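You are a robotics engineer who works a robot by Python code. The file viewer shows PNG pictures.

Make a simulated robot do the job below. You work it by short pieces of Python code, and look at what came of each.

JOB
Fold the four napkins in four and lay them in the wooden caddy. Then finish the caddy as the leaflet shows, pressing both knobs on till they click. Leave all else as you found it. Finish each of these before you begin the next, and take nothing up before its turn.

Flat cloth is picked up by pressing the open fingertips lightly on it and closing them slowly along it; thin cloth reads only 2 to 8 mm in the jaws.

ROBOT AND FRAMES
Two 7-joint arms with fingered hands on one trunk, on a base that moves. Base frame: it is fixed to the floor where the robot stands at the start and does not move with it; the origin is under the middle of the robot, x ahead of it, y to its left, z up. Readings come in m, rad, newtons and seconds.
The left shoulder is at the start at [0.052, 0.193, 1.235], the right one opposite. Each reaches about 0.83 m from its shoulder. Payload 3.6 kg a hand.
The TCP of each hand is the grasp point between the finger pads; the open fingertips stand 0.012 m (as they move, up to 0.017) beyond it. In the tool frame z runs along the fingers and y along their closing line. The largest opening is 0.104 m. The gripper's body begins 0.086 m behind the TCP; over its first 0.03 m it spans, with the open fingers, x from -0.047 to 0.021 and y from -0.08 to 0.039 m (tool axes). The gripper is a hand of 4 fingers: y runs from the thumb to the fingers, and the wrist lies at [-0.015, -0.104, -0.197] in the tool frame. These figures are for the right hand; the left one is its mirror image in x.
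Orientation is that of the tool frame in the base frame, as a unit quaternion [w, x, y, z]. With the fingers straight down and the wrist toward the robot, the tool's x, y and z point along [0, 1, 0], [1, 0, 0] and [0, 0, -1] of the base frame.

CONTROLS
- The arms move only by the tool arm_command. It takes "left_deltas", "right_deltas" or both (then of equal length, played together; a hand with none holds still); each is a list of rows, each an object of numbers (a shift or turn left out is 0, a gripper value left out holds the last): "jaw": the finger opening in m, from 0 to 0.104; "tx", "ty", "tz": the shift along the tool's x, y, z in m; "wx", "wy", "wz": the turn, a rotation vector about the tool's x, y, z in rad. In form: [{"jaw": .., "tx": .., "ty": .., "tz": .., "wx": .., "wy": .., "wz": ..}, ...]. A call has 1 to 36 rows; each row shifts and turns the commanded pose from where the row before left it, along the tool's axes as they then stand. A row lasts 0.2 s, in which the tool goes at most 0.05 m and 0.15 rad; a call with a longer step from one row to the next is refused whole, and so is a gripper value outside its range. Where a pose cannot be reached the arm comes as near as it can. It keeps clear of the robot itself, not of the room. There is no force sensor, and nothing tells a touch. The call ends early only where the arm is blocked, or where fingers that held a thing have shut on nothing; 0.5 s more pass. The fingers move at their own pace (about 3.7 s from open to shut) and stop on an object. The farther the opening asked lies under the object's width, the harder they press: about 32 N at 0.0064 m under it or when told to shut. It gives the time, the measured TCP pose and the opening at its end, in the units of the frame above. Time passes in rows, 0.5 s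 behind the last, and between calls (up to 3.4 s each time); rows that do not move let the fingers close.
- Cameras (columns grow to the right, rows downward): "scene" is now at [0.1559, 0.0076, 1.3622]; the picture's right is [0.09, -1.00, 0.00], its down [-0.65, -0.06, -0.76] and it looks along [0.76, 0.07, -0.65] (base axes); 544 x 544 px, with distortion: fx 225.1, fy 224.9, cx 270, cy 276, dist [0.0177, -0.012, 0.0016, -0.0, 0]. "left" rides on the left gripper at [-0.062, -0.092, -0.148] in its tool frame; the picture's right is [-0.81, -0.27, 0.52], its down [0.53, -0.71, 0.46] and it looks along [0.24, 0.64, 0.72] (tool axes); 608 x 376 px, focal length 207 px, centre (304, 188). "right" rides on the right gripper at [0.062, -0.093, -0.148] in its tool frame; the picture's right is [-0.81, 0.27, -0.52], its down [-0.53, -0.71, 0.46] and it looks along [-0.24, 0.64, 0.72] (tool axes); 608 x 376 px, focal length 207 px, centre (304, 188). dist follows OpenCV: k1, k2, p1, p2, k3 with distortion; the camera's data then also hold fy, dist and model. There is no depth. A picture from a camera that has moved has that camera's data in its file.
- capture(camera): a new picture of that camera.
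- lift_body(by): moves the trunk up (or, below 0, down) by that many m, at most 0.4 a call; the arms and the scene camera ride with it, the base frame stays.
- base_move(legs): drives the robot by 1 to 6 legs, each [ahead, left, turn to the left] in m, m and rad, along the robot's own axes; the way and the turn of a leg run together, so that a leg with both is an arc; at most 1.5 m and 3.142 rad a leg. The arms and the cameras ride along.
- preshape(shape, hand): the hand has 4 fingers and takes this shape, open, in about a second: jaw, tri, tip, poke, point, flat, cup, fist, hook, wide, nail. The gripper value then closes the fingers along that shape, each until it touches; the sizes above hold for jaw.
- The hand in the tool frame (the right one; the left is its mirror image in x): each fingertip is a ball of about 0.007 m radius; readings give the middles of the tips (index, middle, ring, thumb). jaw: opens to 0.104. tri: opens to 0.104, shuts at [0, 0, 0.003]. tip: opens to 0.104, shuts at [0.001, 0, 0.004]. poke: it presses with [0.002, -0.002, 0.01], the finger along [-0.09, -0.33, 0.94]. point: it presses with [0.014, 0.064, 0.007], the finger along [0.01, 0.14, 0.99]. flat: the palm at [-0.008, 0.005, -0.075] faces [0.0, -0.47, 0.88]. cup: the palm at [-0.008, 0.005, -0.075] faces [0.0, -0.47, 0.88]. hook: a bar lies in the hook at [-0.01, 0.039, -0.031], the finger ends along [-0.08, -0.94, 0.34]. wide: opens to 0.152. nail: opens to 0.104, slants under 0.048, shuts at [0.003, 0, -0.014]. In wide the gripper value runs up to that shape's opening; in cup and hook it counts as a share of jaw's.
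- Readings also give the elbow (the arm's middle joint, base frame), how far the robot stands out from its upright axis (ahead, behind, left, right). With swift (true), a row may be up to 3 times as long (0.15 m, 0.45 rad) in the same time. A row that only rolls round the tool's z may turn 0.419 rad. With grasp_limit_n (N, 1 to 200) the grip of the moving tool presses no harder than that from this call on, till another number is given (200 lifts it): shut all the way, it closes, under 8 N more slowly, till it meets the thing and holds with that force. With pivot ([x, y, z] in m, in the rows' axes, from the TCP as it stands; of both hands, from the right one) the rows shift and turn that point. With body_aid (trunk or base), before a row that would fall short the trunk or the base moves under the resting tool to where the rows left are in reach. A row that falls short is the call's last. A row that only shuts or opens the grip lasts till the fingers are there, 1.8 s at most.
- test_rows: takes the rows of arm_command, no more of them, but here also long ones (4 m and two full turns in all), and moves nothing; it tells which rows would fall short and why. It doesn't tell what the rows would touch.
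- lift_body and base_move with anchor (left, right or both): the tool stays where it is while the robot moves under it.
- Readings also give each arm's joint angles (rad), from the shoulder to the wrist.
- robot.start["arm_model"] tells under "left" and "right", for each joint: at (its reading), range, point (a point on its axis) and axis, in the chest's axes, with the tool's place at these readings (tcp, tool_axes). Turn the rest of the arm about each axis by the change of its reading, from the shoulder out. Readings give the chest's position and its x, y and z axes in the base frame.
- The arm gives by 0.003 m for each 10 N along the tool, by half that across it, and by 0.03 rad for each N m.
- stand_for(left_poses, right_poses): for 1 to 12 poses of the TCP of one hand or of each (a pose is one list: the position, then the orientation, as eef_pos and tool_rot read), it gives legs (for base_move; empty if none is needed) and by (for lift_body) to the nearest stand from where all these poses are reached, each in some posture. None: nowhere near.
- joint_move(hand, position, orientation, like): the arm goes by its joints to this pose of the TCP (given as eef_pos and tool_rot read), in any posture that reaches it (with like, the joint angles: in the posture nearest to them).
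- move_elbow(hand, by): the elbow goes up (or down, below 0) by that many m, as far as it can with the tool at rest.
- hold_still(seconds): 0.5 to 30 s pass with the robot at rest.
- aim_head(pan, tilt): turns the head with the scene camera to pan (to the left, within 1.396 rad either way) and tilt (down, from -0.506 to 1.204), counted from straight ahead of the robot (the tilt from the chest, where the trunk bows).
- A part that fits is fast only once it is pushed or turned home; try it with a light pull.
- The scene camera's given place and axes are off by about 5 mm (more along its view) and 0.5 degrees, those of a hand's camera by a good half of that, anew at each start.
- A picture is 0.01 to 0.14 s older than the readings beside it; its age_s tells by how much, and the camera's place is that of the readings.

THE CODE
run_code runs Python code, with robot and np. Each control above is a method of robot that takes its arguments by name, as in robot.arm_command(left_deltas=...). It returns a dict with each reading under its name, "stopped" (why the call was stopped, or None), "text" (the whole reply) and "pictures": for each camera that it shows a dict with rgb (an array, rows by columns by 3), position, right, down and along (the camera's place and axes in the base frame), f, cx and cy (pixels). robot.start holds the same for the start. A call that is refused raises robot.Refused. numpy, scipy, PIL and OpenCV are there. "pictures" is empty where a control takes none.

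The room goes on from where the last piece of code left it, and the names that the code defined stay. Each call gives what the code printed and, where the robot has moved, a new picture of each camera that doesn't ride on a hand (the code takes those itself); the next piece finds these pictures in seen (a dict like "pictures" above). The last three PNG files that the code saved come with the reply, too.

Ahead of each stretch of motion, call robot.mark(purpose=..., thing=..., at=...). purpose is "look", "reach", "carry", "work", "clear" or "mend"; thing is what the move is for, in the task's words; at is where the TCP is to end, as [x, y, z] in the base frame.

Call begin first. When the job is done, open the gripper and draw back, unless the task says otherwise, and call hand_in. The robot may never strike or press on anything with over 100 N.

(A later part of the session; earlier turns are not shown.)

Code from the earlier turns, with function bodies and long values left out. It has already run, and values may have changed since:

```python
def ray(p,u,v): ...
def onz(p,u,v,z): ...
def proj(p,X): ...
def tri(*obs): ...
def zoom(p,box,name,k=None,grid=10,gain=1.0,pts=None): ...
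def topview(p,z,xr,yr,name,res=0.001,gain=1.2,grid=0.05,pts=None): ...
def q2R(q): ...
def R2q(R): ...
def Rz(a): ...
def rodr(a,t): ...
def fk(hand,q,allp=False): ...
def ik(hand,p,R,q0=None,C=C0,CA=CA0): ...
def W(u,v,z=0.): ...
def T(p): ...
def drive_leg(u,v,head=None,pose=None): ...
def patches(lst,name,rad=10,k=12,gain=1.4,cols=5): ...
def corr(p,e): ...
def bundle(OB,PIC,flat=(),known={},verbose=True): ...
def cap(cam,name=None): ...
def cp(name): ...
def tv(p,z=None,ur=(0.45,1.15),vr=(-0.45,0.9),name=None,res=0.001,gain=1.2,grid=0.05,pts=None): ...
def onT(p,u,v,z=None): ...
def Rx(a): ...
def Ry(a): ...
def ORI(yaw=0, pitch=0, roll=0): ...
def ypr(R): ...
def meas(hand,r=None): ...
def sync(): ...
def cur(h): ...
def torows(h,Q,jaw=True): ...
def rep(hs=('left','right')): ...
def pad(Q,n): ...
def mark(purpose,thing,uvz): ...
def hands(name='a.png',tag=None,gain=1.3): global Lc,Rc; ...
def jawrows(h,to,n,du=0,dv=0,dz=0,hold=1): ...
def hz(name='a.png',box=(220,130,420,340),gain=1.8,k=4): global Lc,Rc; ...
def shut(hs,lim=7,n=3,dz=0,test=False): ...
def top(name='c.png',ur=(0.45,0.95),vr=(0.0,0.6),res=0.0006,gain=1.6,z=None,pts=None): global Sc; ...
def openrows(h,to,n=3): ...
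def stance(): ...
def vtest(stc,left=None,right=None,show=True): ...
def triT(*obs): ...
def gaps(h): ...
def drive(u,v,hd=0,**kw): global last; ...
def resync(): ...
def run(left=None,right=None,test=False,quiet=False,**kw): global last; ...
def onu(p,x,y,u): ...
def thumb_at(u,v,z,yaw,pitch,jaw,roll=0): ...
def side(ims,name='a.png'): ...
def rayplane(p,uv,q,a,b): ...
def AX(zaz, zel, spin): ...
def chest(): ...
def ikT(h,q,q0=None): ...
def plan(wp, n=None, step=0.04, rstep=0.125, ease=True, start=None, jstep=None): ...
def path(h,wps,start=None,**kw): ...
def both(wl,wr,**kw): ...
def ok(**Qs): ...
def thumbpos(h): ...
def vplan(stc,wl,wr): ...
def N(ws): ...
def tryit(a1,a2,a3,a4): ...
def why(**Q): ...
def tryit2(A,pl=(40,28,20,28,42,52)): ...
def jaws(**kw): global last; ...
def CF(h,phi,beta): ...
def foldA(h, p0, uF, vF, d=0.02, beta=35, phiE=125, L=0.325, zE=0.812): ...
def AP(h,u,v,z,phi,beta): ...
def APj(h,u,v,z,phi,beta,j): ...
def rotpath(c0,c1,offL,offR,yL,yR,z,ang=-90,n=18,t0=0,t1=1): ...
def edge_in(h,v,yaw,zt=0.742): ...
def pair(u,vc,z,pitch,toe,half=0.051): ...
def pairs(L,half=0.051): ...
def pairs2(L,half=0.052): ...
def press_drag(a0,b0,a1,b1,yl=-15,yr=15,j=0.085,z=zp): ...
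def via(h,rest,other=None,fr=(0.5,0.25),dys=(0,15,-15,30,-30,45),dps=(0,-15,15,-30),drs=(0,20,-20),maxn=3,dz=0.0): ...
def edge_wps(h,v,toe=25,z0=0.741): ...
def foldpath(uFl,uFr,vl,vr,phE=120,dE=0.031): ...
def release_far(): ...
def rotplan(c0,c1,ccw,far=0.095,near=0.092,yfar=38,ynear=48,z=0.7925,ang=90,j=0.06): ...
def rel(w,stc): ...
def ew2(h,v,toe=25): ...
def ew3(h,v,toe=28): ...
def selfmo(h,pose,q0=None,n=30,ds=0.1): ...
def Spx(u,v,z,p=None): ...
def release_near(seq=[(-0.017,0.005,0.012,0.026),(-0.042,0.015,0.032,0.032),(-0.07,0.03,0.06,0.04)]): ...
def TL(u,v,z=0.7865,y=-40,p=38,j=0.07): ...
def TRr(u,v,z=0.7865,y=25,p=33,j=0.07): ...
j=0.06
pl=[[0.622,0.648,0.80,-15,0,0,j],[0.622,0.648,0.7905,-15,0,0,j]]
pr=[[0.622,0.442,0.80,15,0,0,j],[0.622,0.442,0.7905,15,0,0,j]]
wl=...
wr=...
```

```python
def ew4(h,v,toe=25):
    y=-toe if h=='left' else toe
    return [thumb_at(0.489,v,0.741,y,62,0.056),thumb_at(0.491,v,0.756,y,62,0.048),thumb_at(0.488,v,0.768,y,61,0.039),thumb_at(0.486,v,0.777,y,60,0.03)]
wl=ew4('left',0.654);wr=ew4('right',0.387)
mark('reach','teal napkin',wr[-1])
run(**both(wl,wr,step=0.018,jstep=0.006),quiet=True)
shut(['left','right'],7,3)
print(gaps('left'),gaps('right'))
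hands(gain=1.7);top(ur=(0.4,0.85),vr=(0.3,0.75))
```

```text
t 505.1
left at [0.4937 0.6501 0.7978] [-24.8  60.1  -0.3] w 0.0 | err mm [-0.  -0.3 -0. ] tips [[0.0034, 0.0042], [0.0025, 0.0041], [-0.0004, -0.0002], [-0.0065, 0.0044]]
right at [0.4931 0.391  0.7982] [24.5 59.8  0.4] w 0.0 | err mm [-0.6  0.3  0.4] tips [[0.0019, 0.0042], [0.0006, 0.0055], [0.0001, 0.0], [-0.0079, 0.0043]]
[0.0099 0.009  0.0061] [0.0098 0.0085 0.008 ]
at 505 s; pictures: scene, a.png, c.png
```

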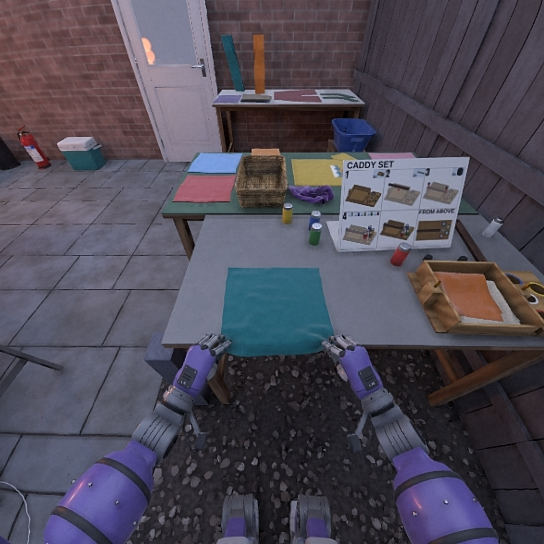

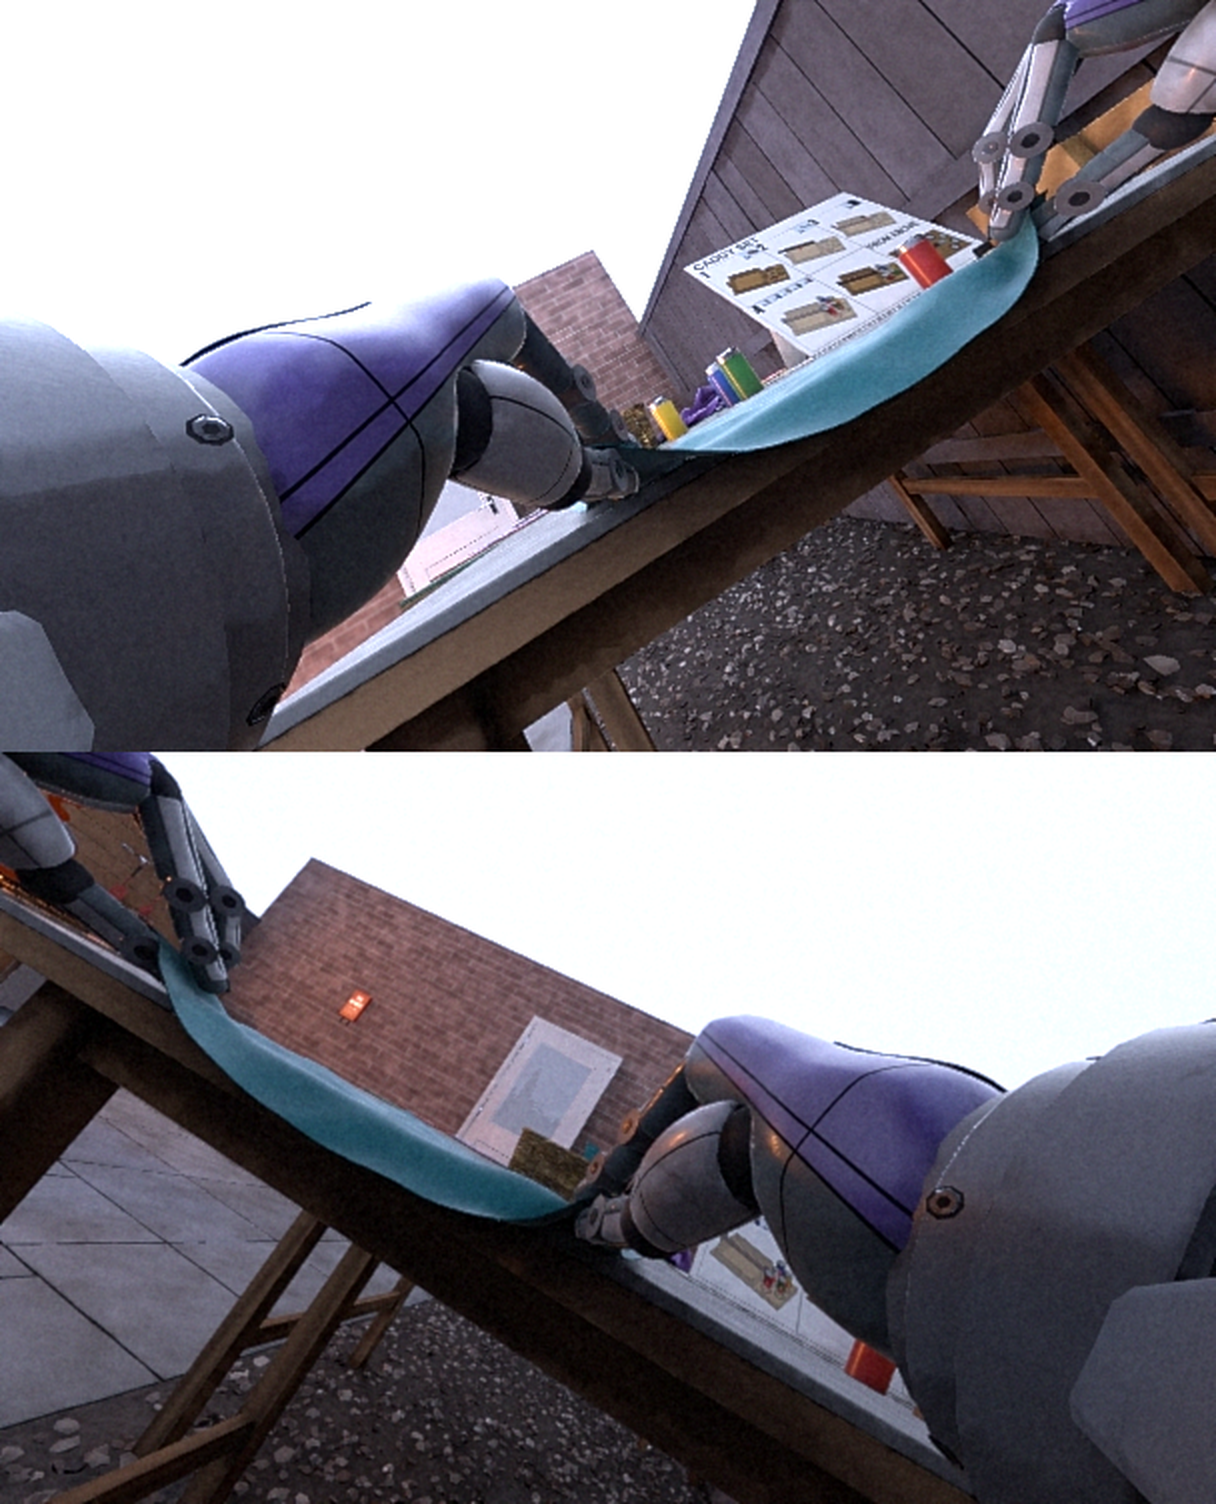

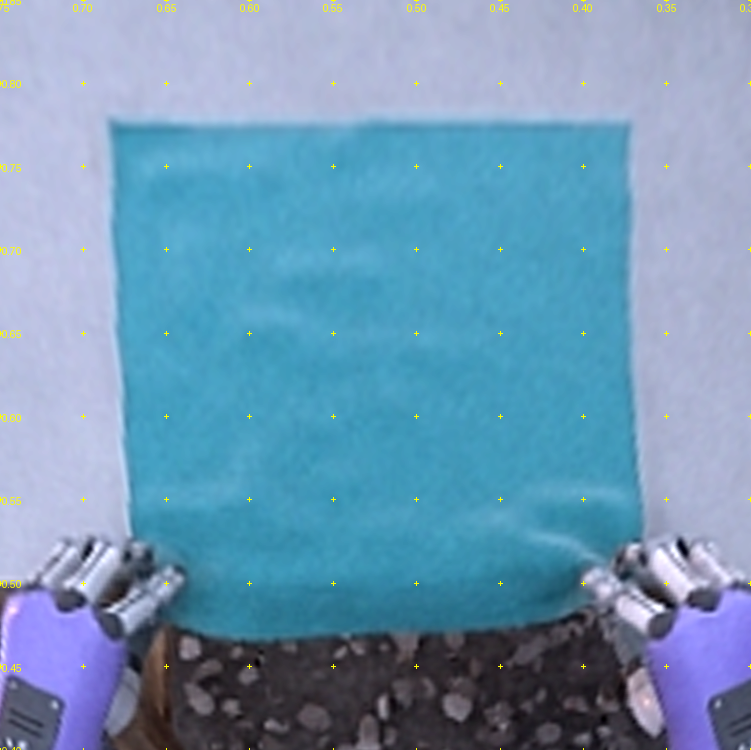

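```python
wl=N([[0.47,0.654,0.818,-25,56,0],[0.422,0.657,0.848,-25,48,0]]);wr=N([[0.47,0.390,0.818,25,56,0],[0.422,0.389,0.848,25,48,0]])
mark('work','teal napkin',wr[-1])
run(**both(wl,wr,step=0.022))
print(gaps('left'),gaps('right'))
hands(gain=1.5);top(ur=(0.4,0.85),vr=(0.3,0.75))
```

```text
t 506.6
left at [0.4216 0.6572 0.8482] [-25.3  48.1   0.2] w 0.0 | err mm [-0.4  0.2  0.2] tips [[0.0034, 0.0042], [0.0025, 0.0041], [-0.0004, -0.0002], [-0.0065, 0.0044]]
right at [0.4219 0.3886 0.8482] [25.3 48.2 -0.1] w 0.0 | err mm [-0.1 -0.4  0.2] tips [[0.0019, 0.0042], [0.0002, 0.0035], [0.0001, 0.0], [-0.0079, 0.0043]]
[0.0099 0.009  0.0061] [0.0098 0.0081 0.008 ]
at 507 s; pictures: scene, a.png, c.png
```

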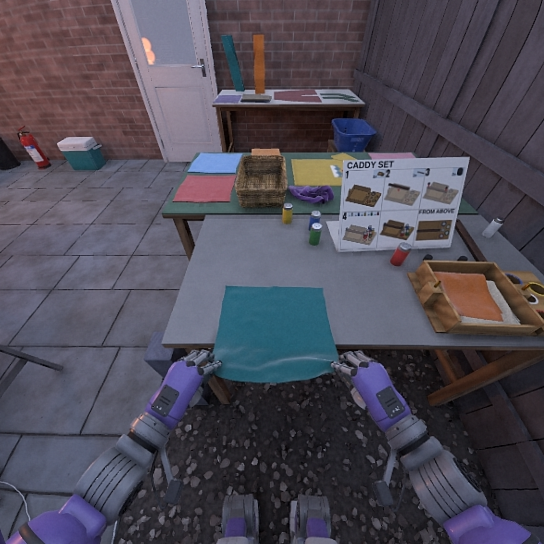

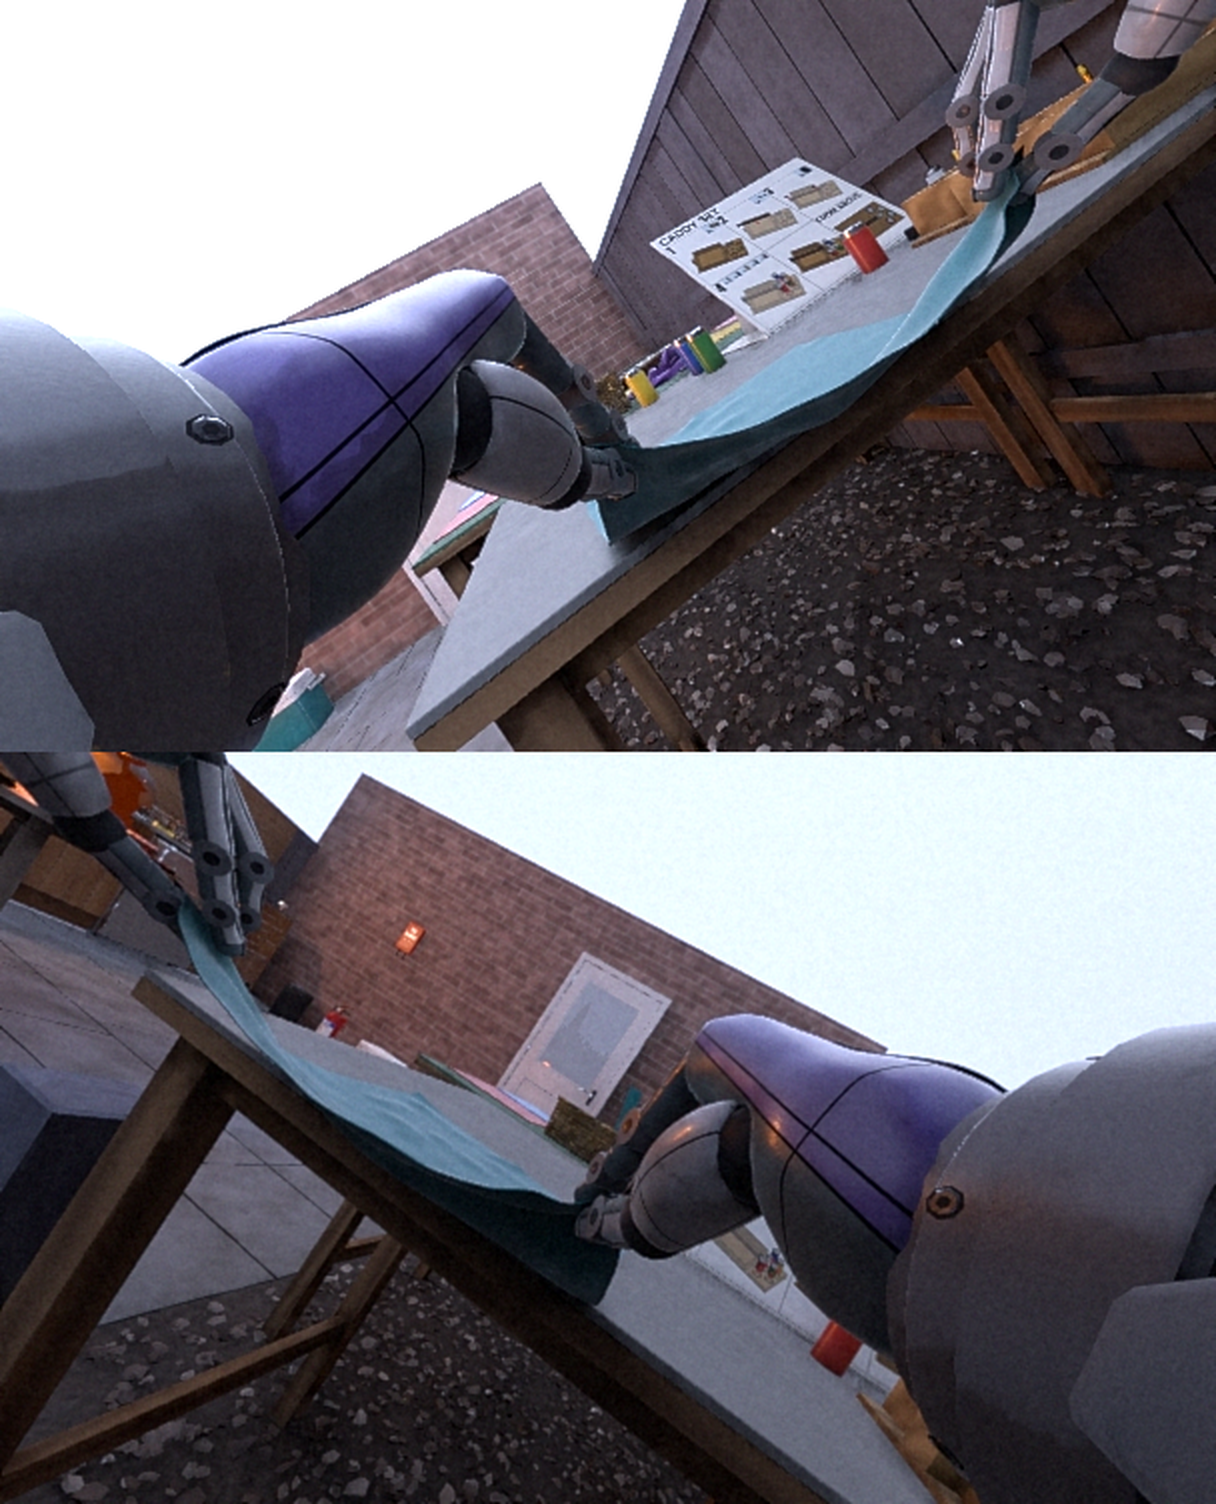

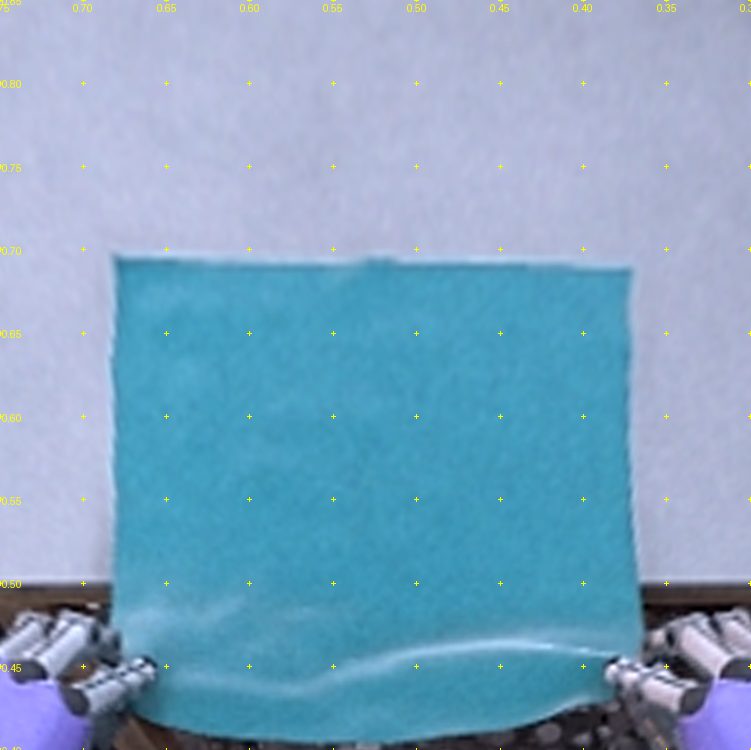

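```python
wl,wr=foldpath(0.696,0.689,0.665,0.387,phE=123,dE=0.028)
for k,(a,b) in enumerate([(0.662,0.385),(0.664,0.386)]): wl[k][1]=a;wr[k][1]=b
Q=both(wl,wr,step=0.022);print(len(Q['left']),ok(**Q))
mark('work','teal napkin',wr[-1])
run(**Q)
print(gaps('left'),gaps('right'))
hands(gain=1.4);top(ur=(0.4,0.85),vr=(0.3,0.75))
```

```text
19 True
t 511.2
left at [0.668  0.6646 0.8129] [ -0.  -32.7 -15. ] w 0.0 | err mm [ 0.  -0.4  0.9] tips [[0.0034, 0.0042], [0.0025, 0.0041], [-0.0004, -0.0002], [-0.0065, 0.0044]]
right at [0.6607 0.3869 0.8119] [ -0.1 -32.8  15.1] w 0.0 | err mm [-0.3 -0.1 -0.1] tips [[0.003, 0.0032], [0.0002, 0.0035], [0.0001, 0.0], [-0.0071, 0.0046]]
[0.0099 0.009  0.0061] [0.0101 0.0073 0.0072]
at 514 s; pictures: scene, a.png, c.png
```

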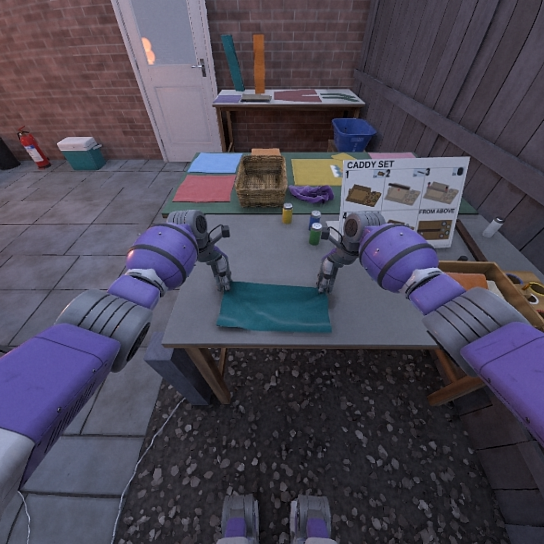

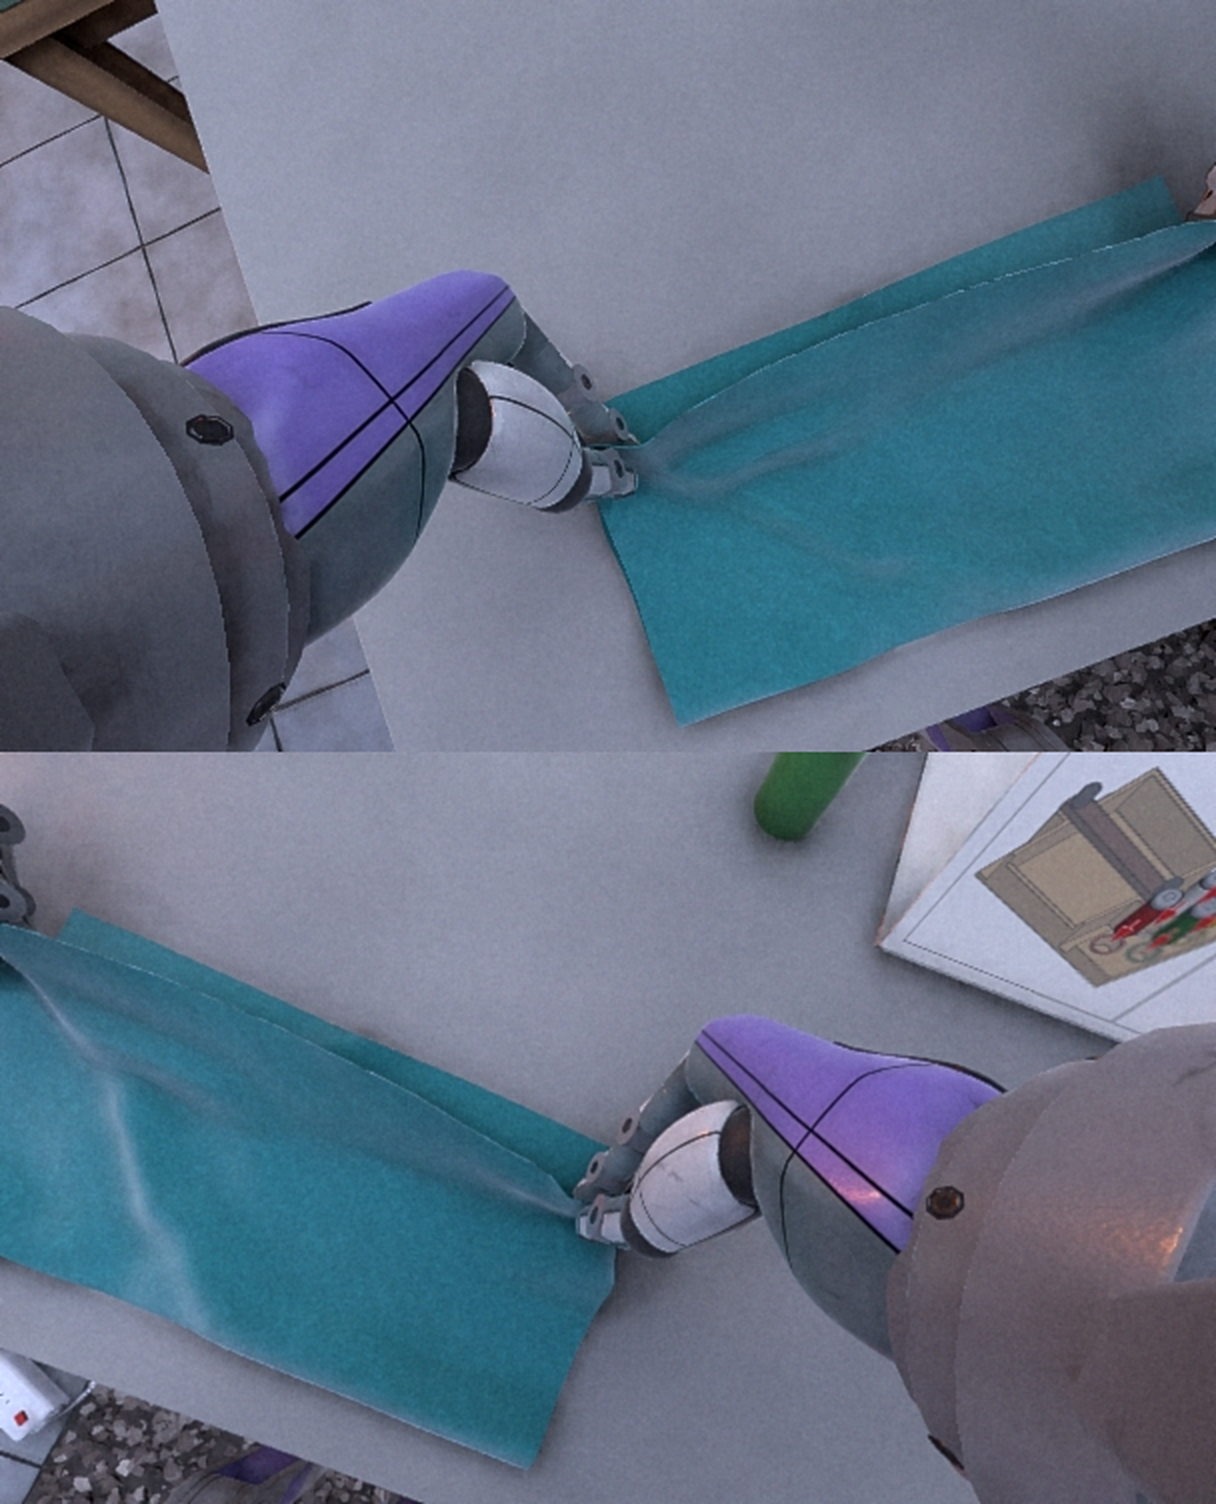

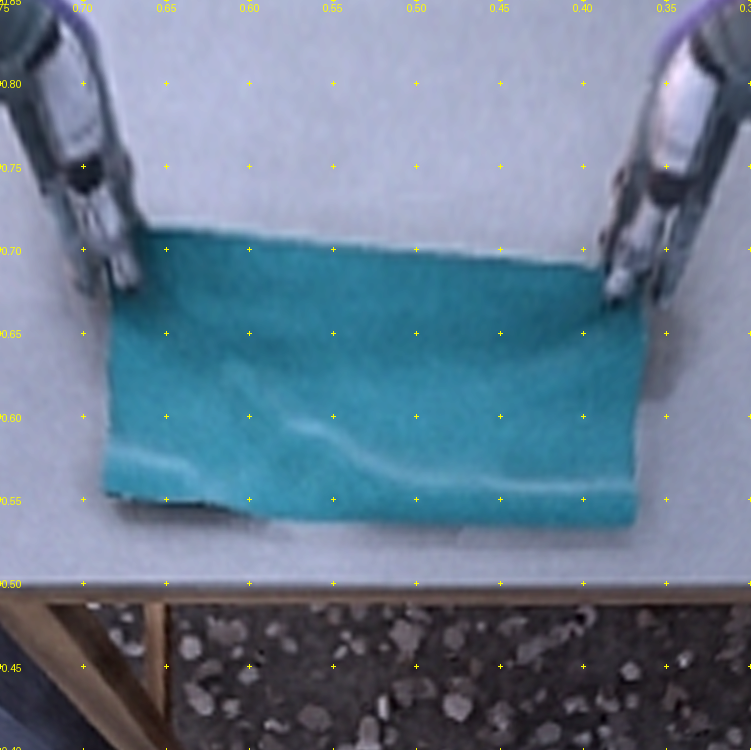

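```python
wl=[AP('left',0.642,0.665,0.832,120,16),AP('left',0.622,0.665,0.842,117,17),AP('left',0.640,0.665,0.824,121,16),AP('left',0.655,0.665,0.811,123,15)]
mark('work','teal napkin',wl[-1])
run(left=path('left',wl,step=0.014))
hands(gain=1.4);top(ur=(0.4,0.85),vr=(0.3,0.75))
```

```text
t 516.6
left at [0.6547 0.6644 0.8114] [ -0.1 -33.1 -14.9] w 0.0 | err mm [-0.3 -0.6  0.4] tips [[0.0034, 0.0042], [0.0025, 0.0041], [-0.0004, -0.0002], [-0.0065, 0.0044]]
at 519 s; pictures: scene, a.png, c.png
```

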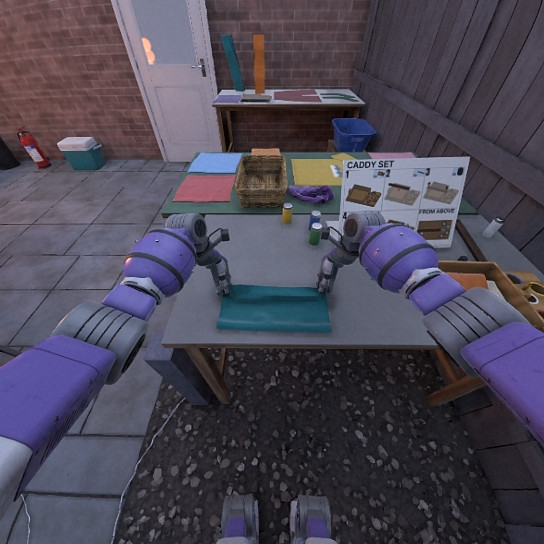

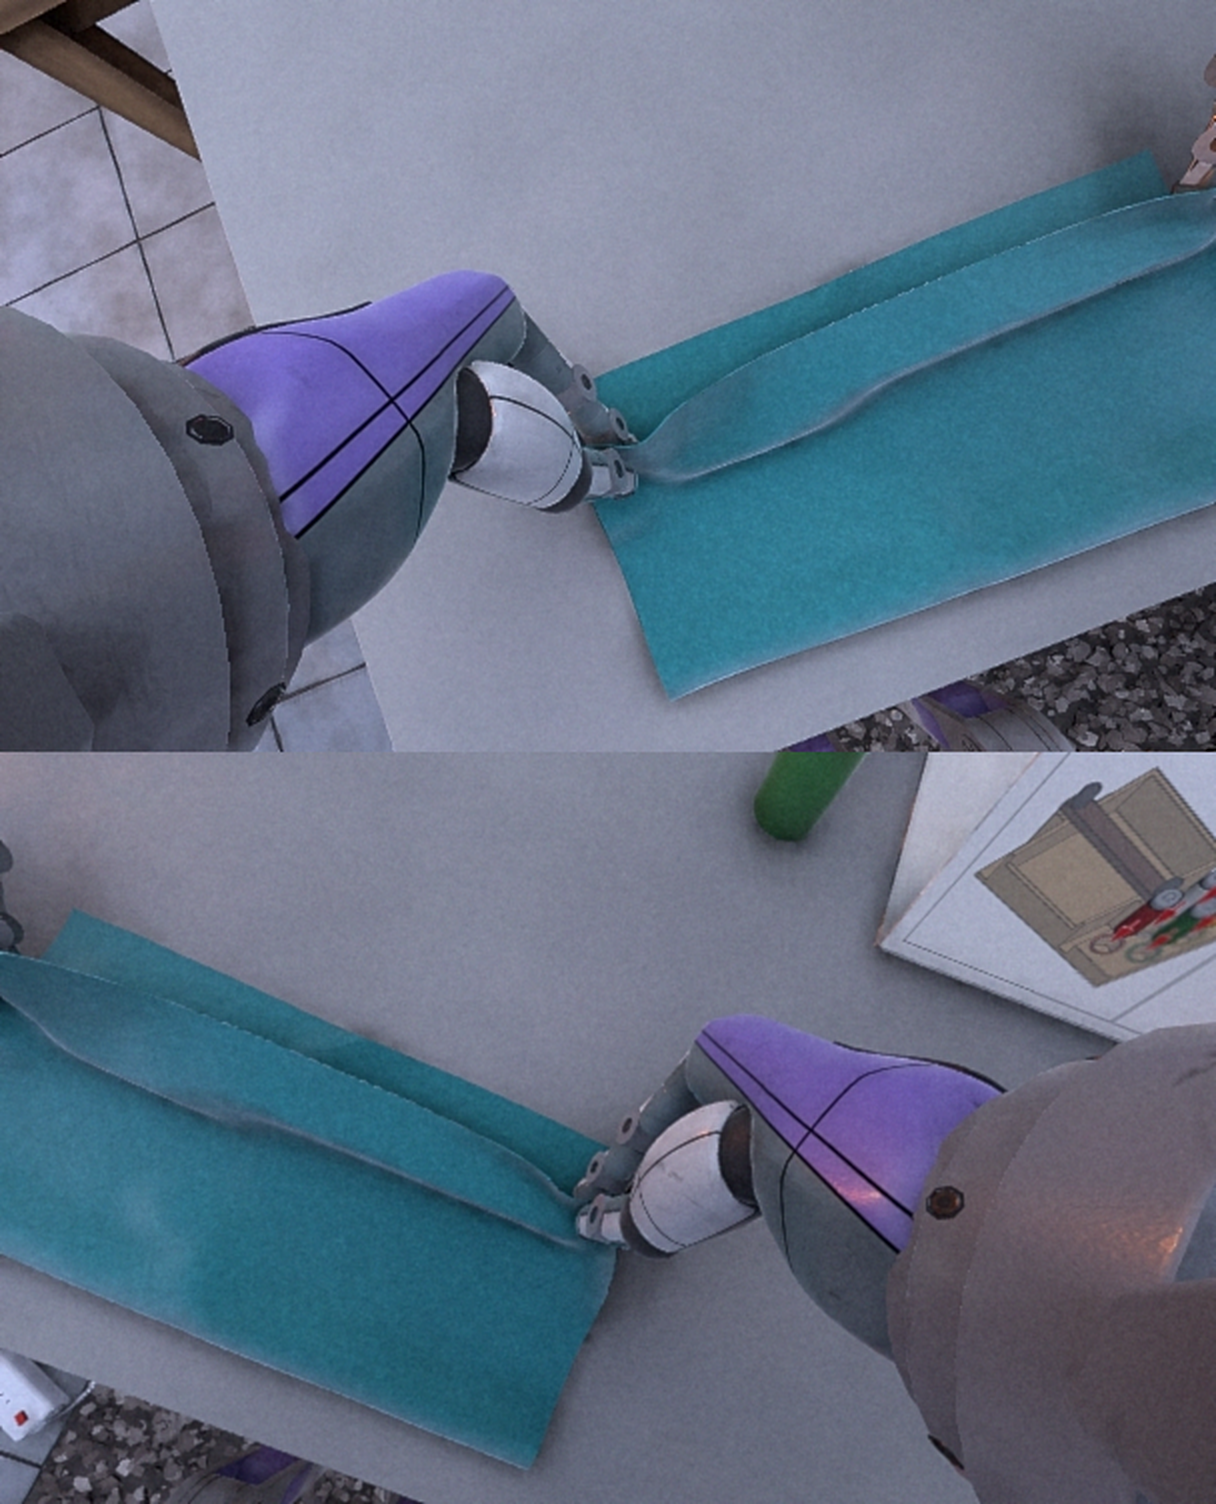

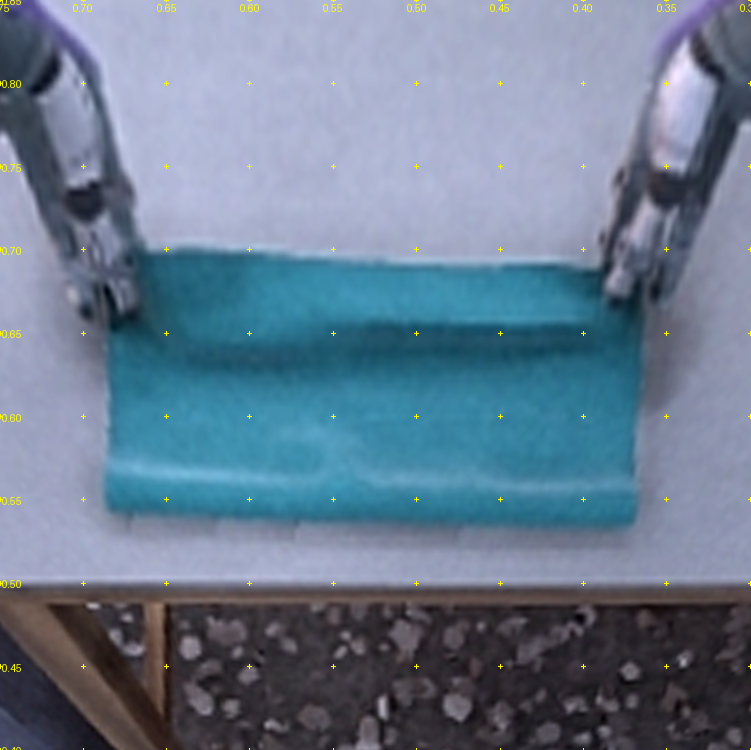

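```python
R_=release_far()
mark('clear','teal napkin',R_['right'][-1])
run(**R_)
hands(gain=1.4);top(ur=(0.4,0.85),vr=(0.3,0.75))
```

```text
t 521.8
left at [0.6826 0.6711 0.8652] [  0.  -11.8 -14.8] w 0.0418 | err mm [-0.4  0.1  0.2] tips [[0.028, 0.0037], [0.028, 0.0036], [0.0285, 0.001], [-0.0287, 0.0028]]
right at [0.6886 0.3806 0.8653] [ -0.2 -11.8  15. ] w 0.0403 | err mm [-0.4 -0.4  0.3] tips [[0.0283, 0.0039], [0.0282, 0.0037], [0.028, -0.0007], [-0.0295, 0.0031]]
at 522 s; pictures: scene, a.png, c.png
```

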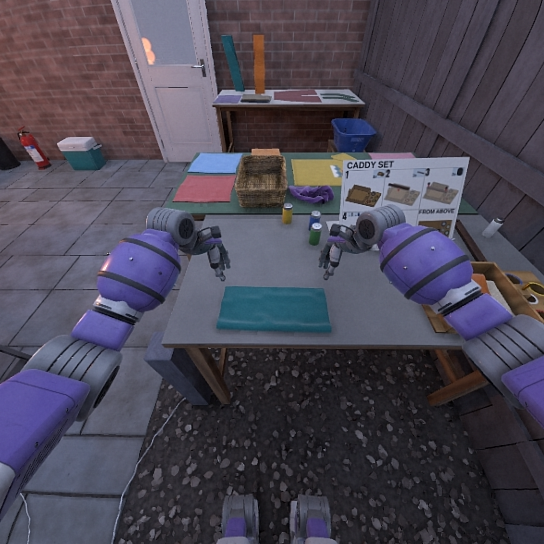

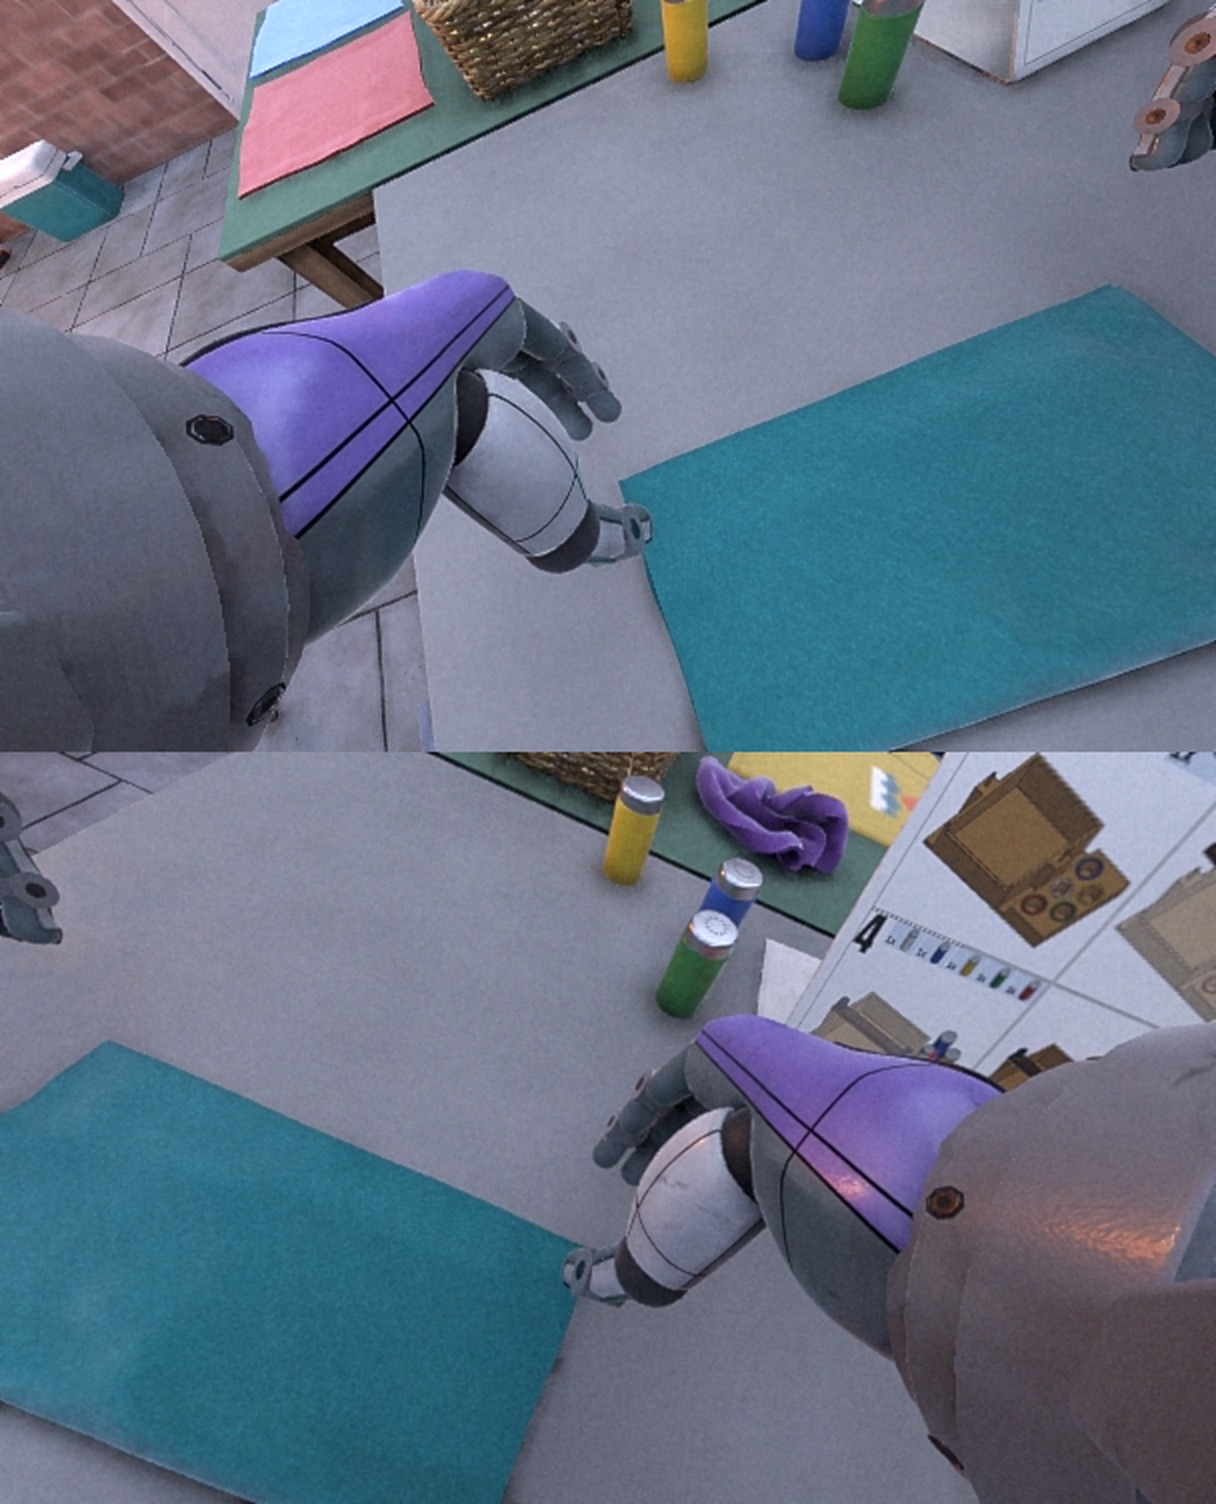

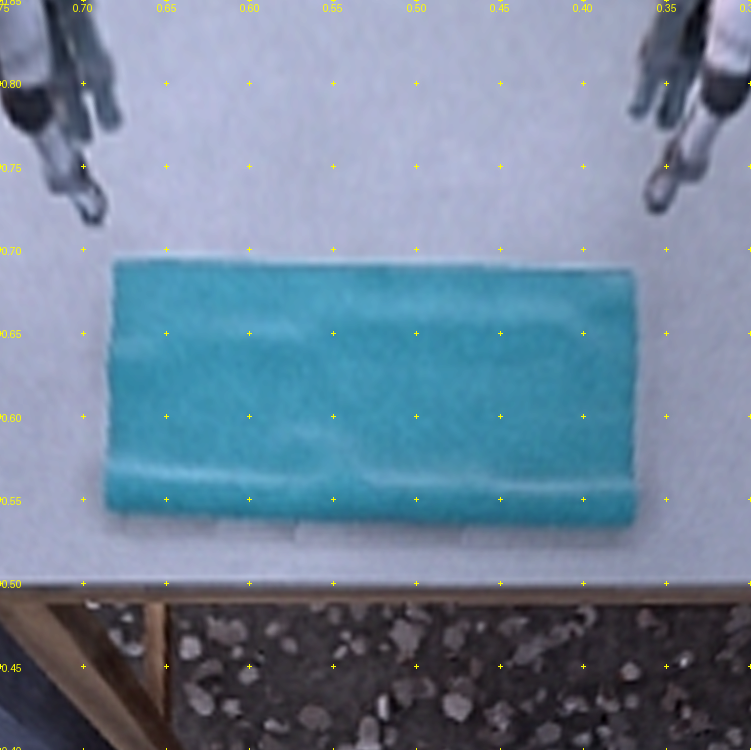

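```python
pl,pr=rotplan((0.614,0.526),(0.631,0.520),True,z=0.7915,ang=91)
Q1=both(pl[:3],pr[:3],step=0.03);print(len(Q1['left']),ok(**Q1))
Qa=both(pl,pr,step=0.04);print(len(Qa['left']),ok(**Qa))
if ok(**Qa):
    mark('reach','teal napkin',pr[2])
    run(**Q1,quiet=True)
    mark('work','teal napkin',pr[-1])
    run(**both(pl[3:],pr[3:],step=0.02,rstep=0.10))
    hands(gain=1.4);top(ur=(0.4,0.85),vr=(0.3,0.75))
```

```text
11 True
25 True
t 528.7
left at [0.5382 0.5266 0.7927] [43.2  0.4 -0.1] w 0.0587 | err mm [-0.6  0.2  1.2] tips [[0.037, 0.0038], [0.0368, 0.0039], [0.0375, -0.0001], [-0.0379, 0.003]]
right at [0.726  0.5298 0.7928] [52.6  0.2 -0.2] w 0.0598 | err mm [0.2 0.1 1.3] tips [[0.0369, 0.0034], [0.0374, 0.0046], [0.0366, 0.0], [-0.0379, 0.0031]]
at 529 s; pictures: scene, a.png, c.png
```

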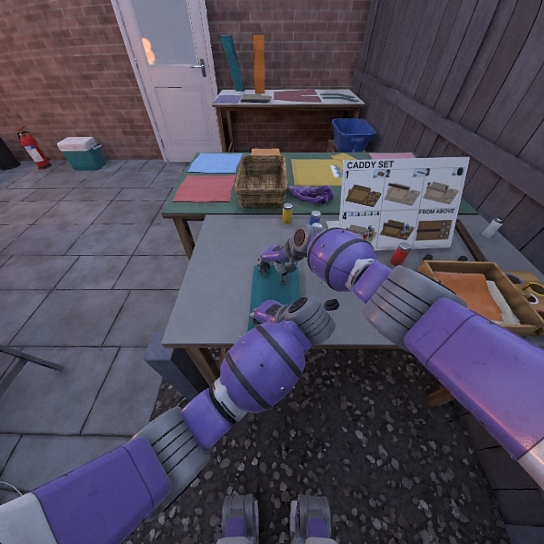

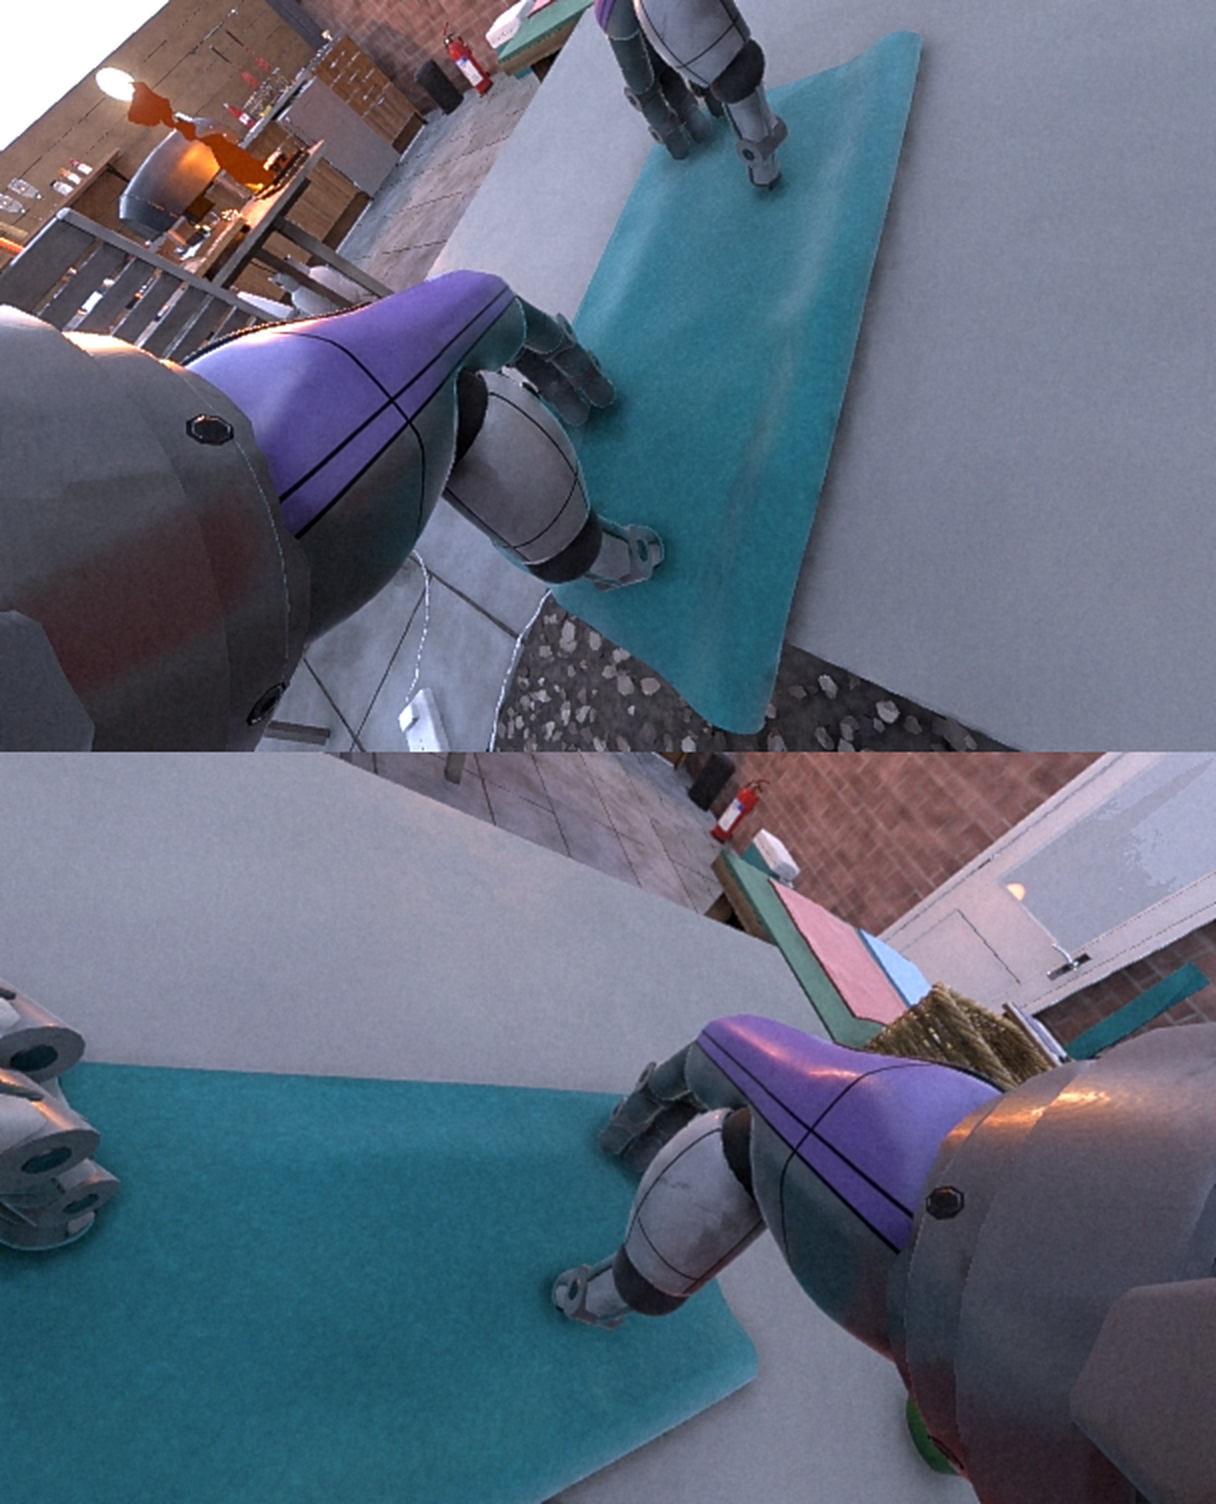

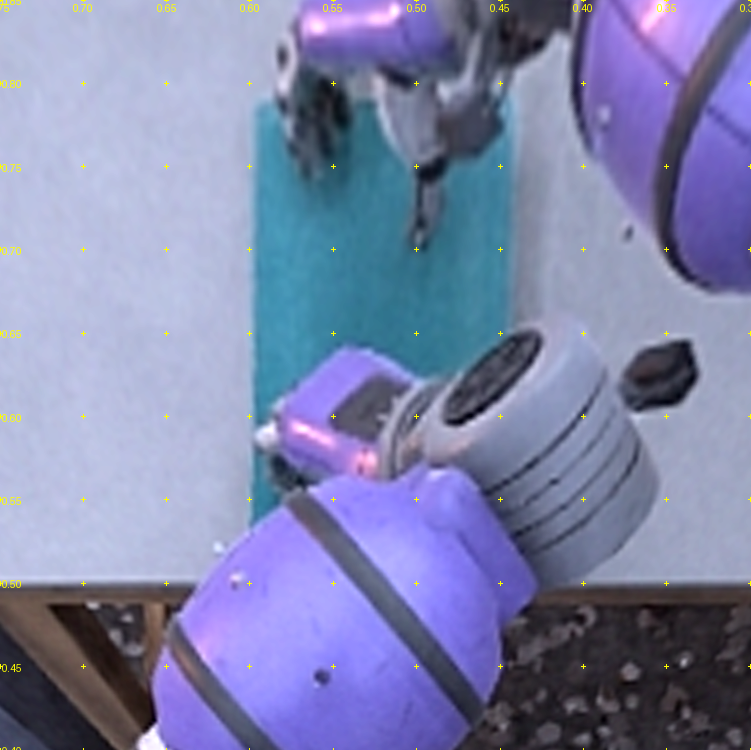

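```python
vl,vr=0.578,0.470
wr=[[0.722,0.526,0.825,50,2,0,0.06],[0.64,0.45,0.87,38,15,0,0.06],[0.47,0.443,0.85,28,45,0,0.06],thumb_at(0.447,vr-0.01,0.748,28,62,0.056)]
wl=[[0.535,0.531,0.825,39,2,0,0.06],[0.50,0.598,0.86,0,20,0,0.06],[0.45,0.603,0.835,-26,48,0,0.06],thumb_at(0.447,vl+0.01,0.748,-28,62,0.056)]
Q=both(wl,wr);print(len(Q['left']),ok(**Q))
mark('reach','teal napkin',wr[-1])
run(**Q)
hands(gain=1.6);top(ur=(0.4,0.85),vr=(0.3,0.75))
```

```text
18 True
t 533.2
left at [0.459  0.5812 0.7809] [-28.1  62.3  -0.1] w 0.0562 | err mm [-0.3 -0.3  0.3] tips [[0.0367, 0.0035], [0.0352, 0.0038], [0.0365, -0.0001], [-0.0358, 0.0029]]
right at [0.4593 0.4671 0.7812] [28.2 62.  -0.5] w 0.0562 | err mm [0.  0.5 0.6] tips [[0.0346, 0.0042], [0.0358, 0.0045], [0.0358, 0.0], [-0.0355, 0.0029]]
at 533 s; pictures: scene, a.png, c.png
```

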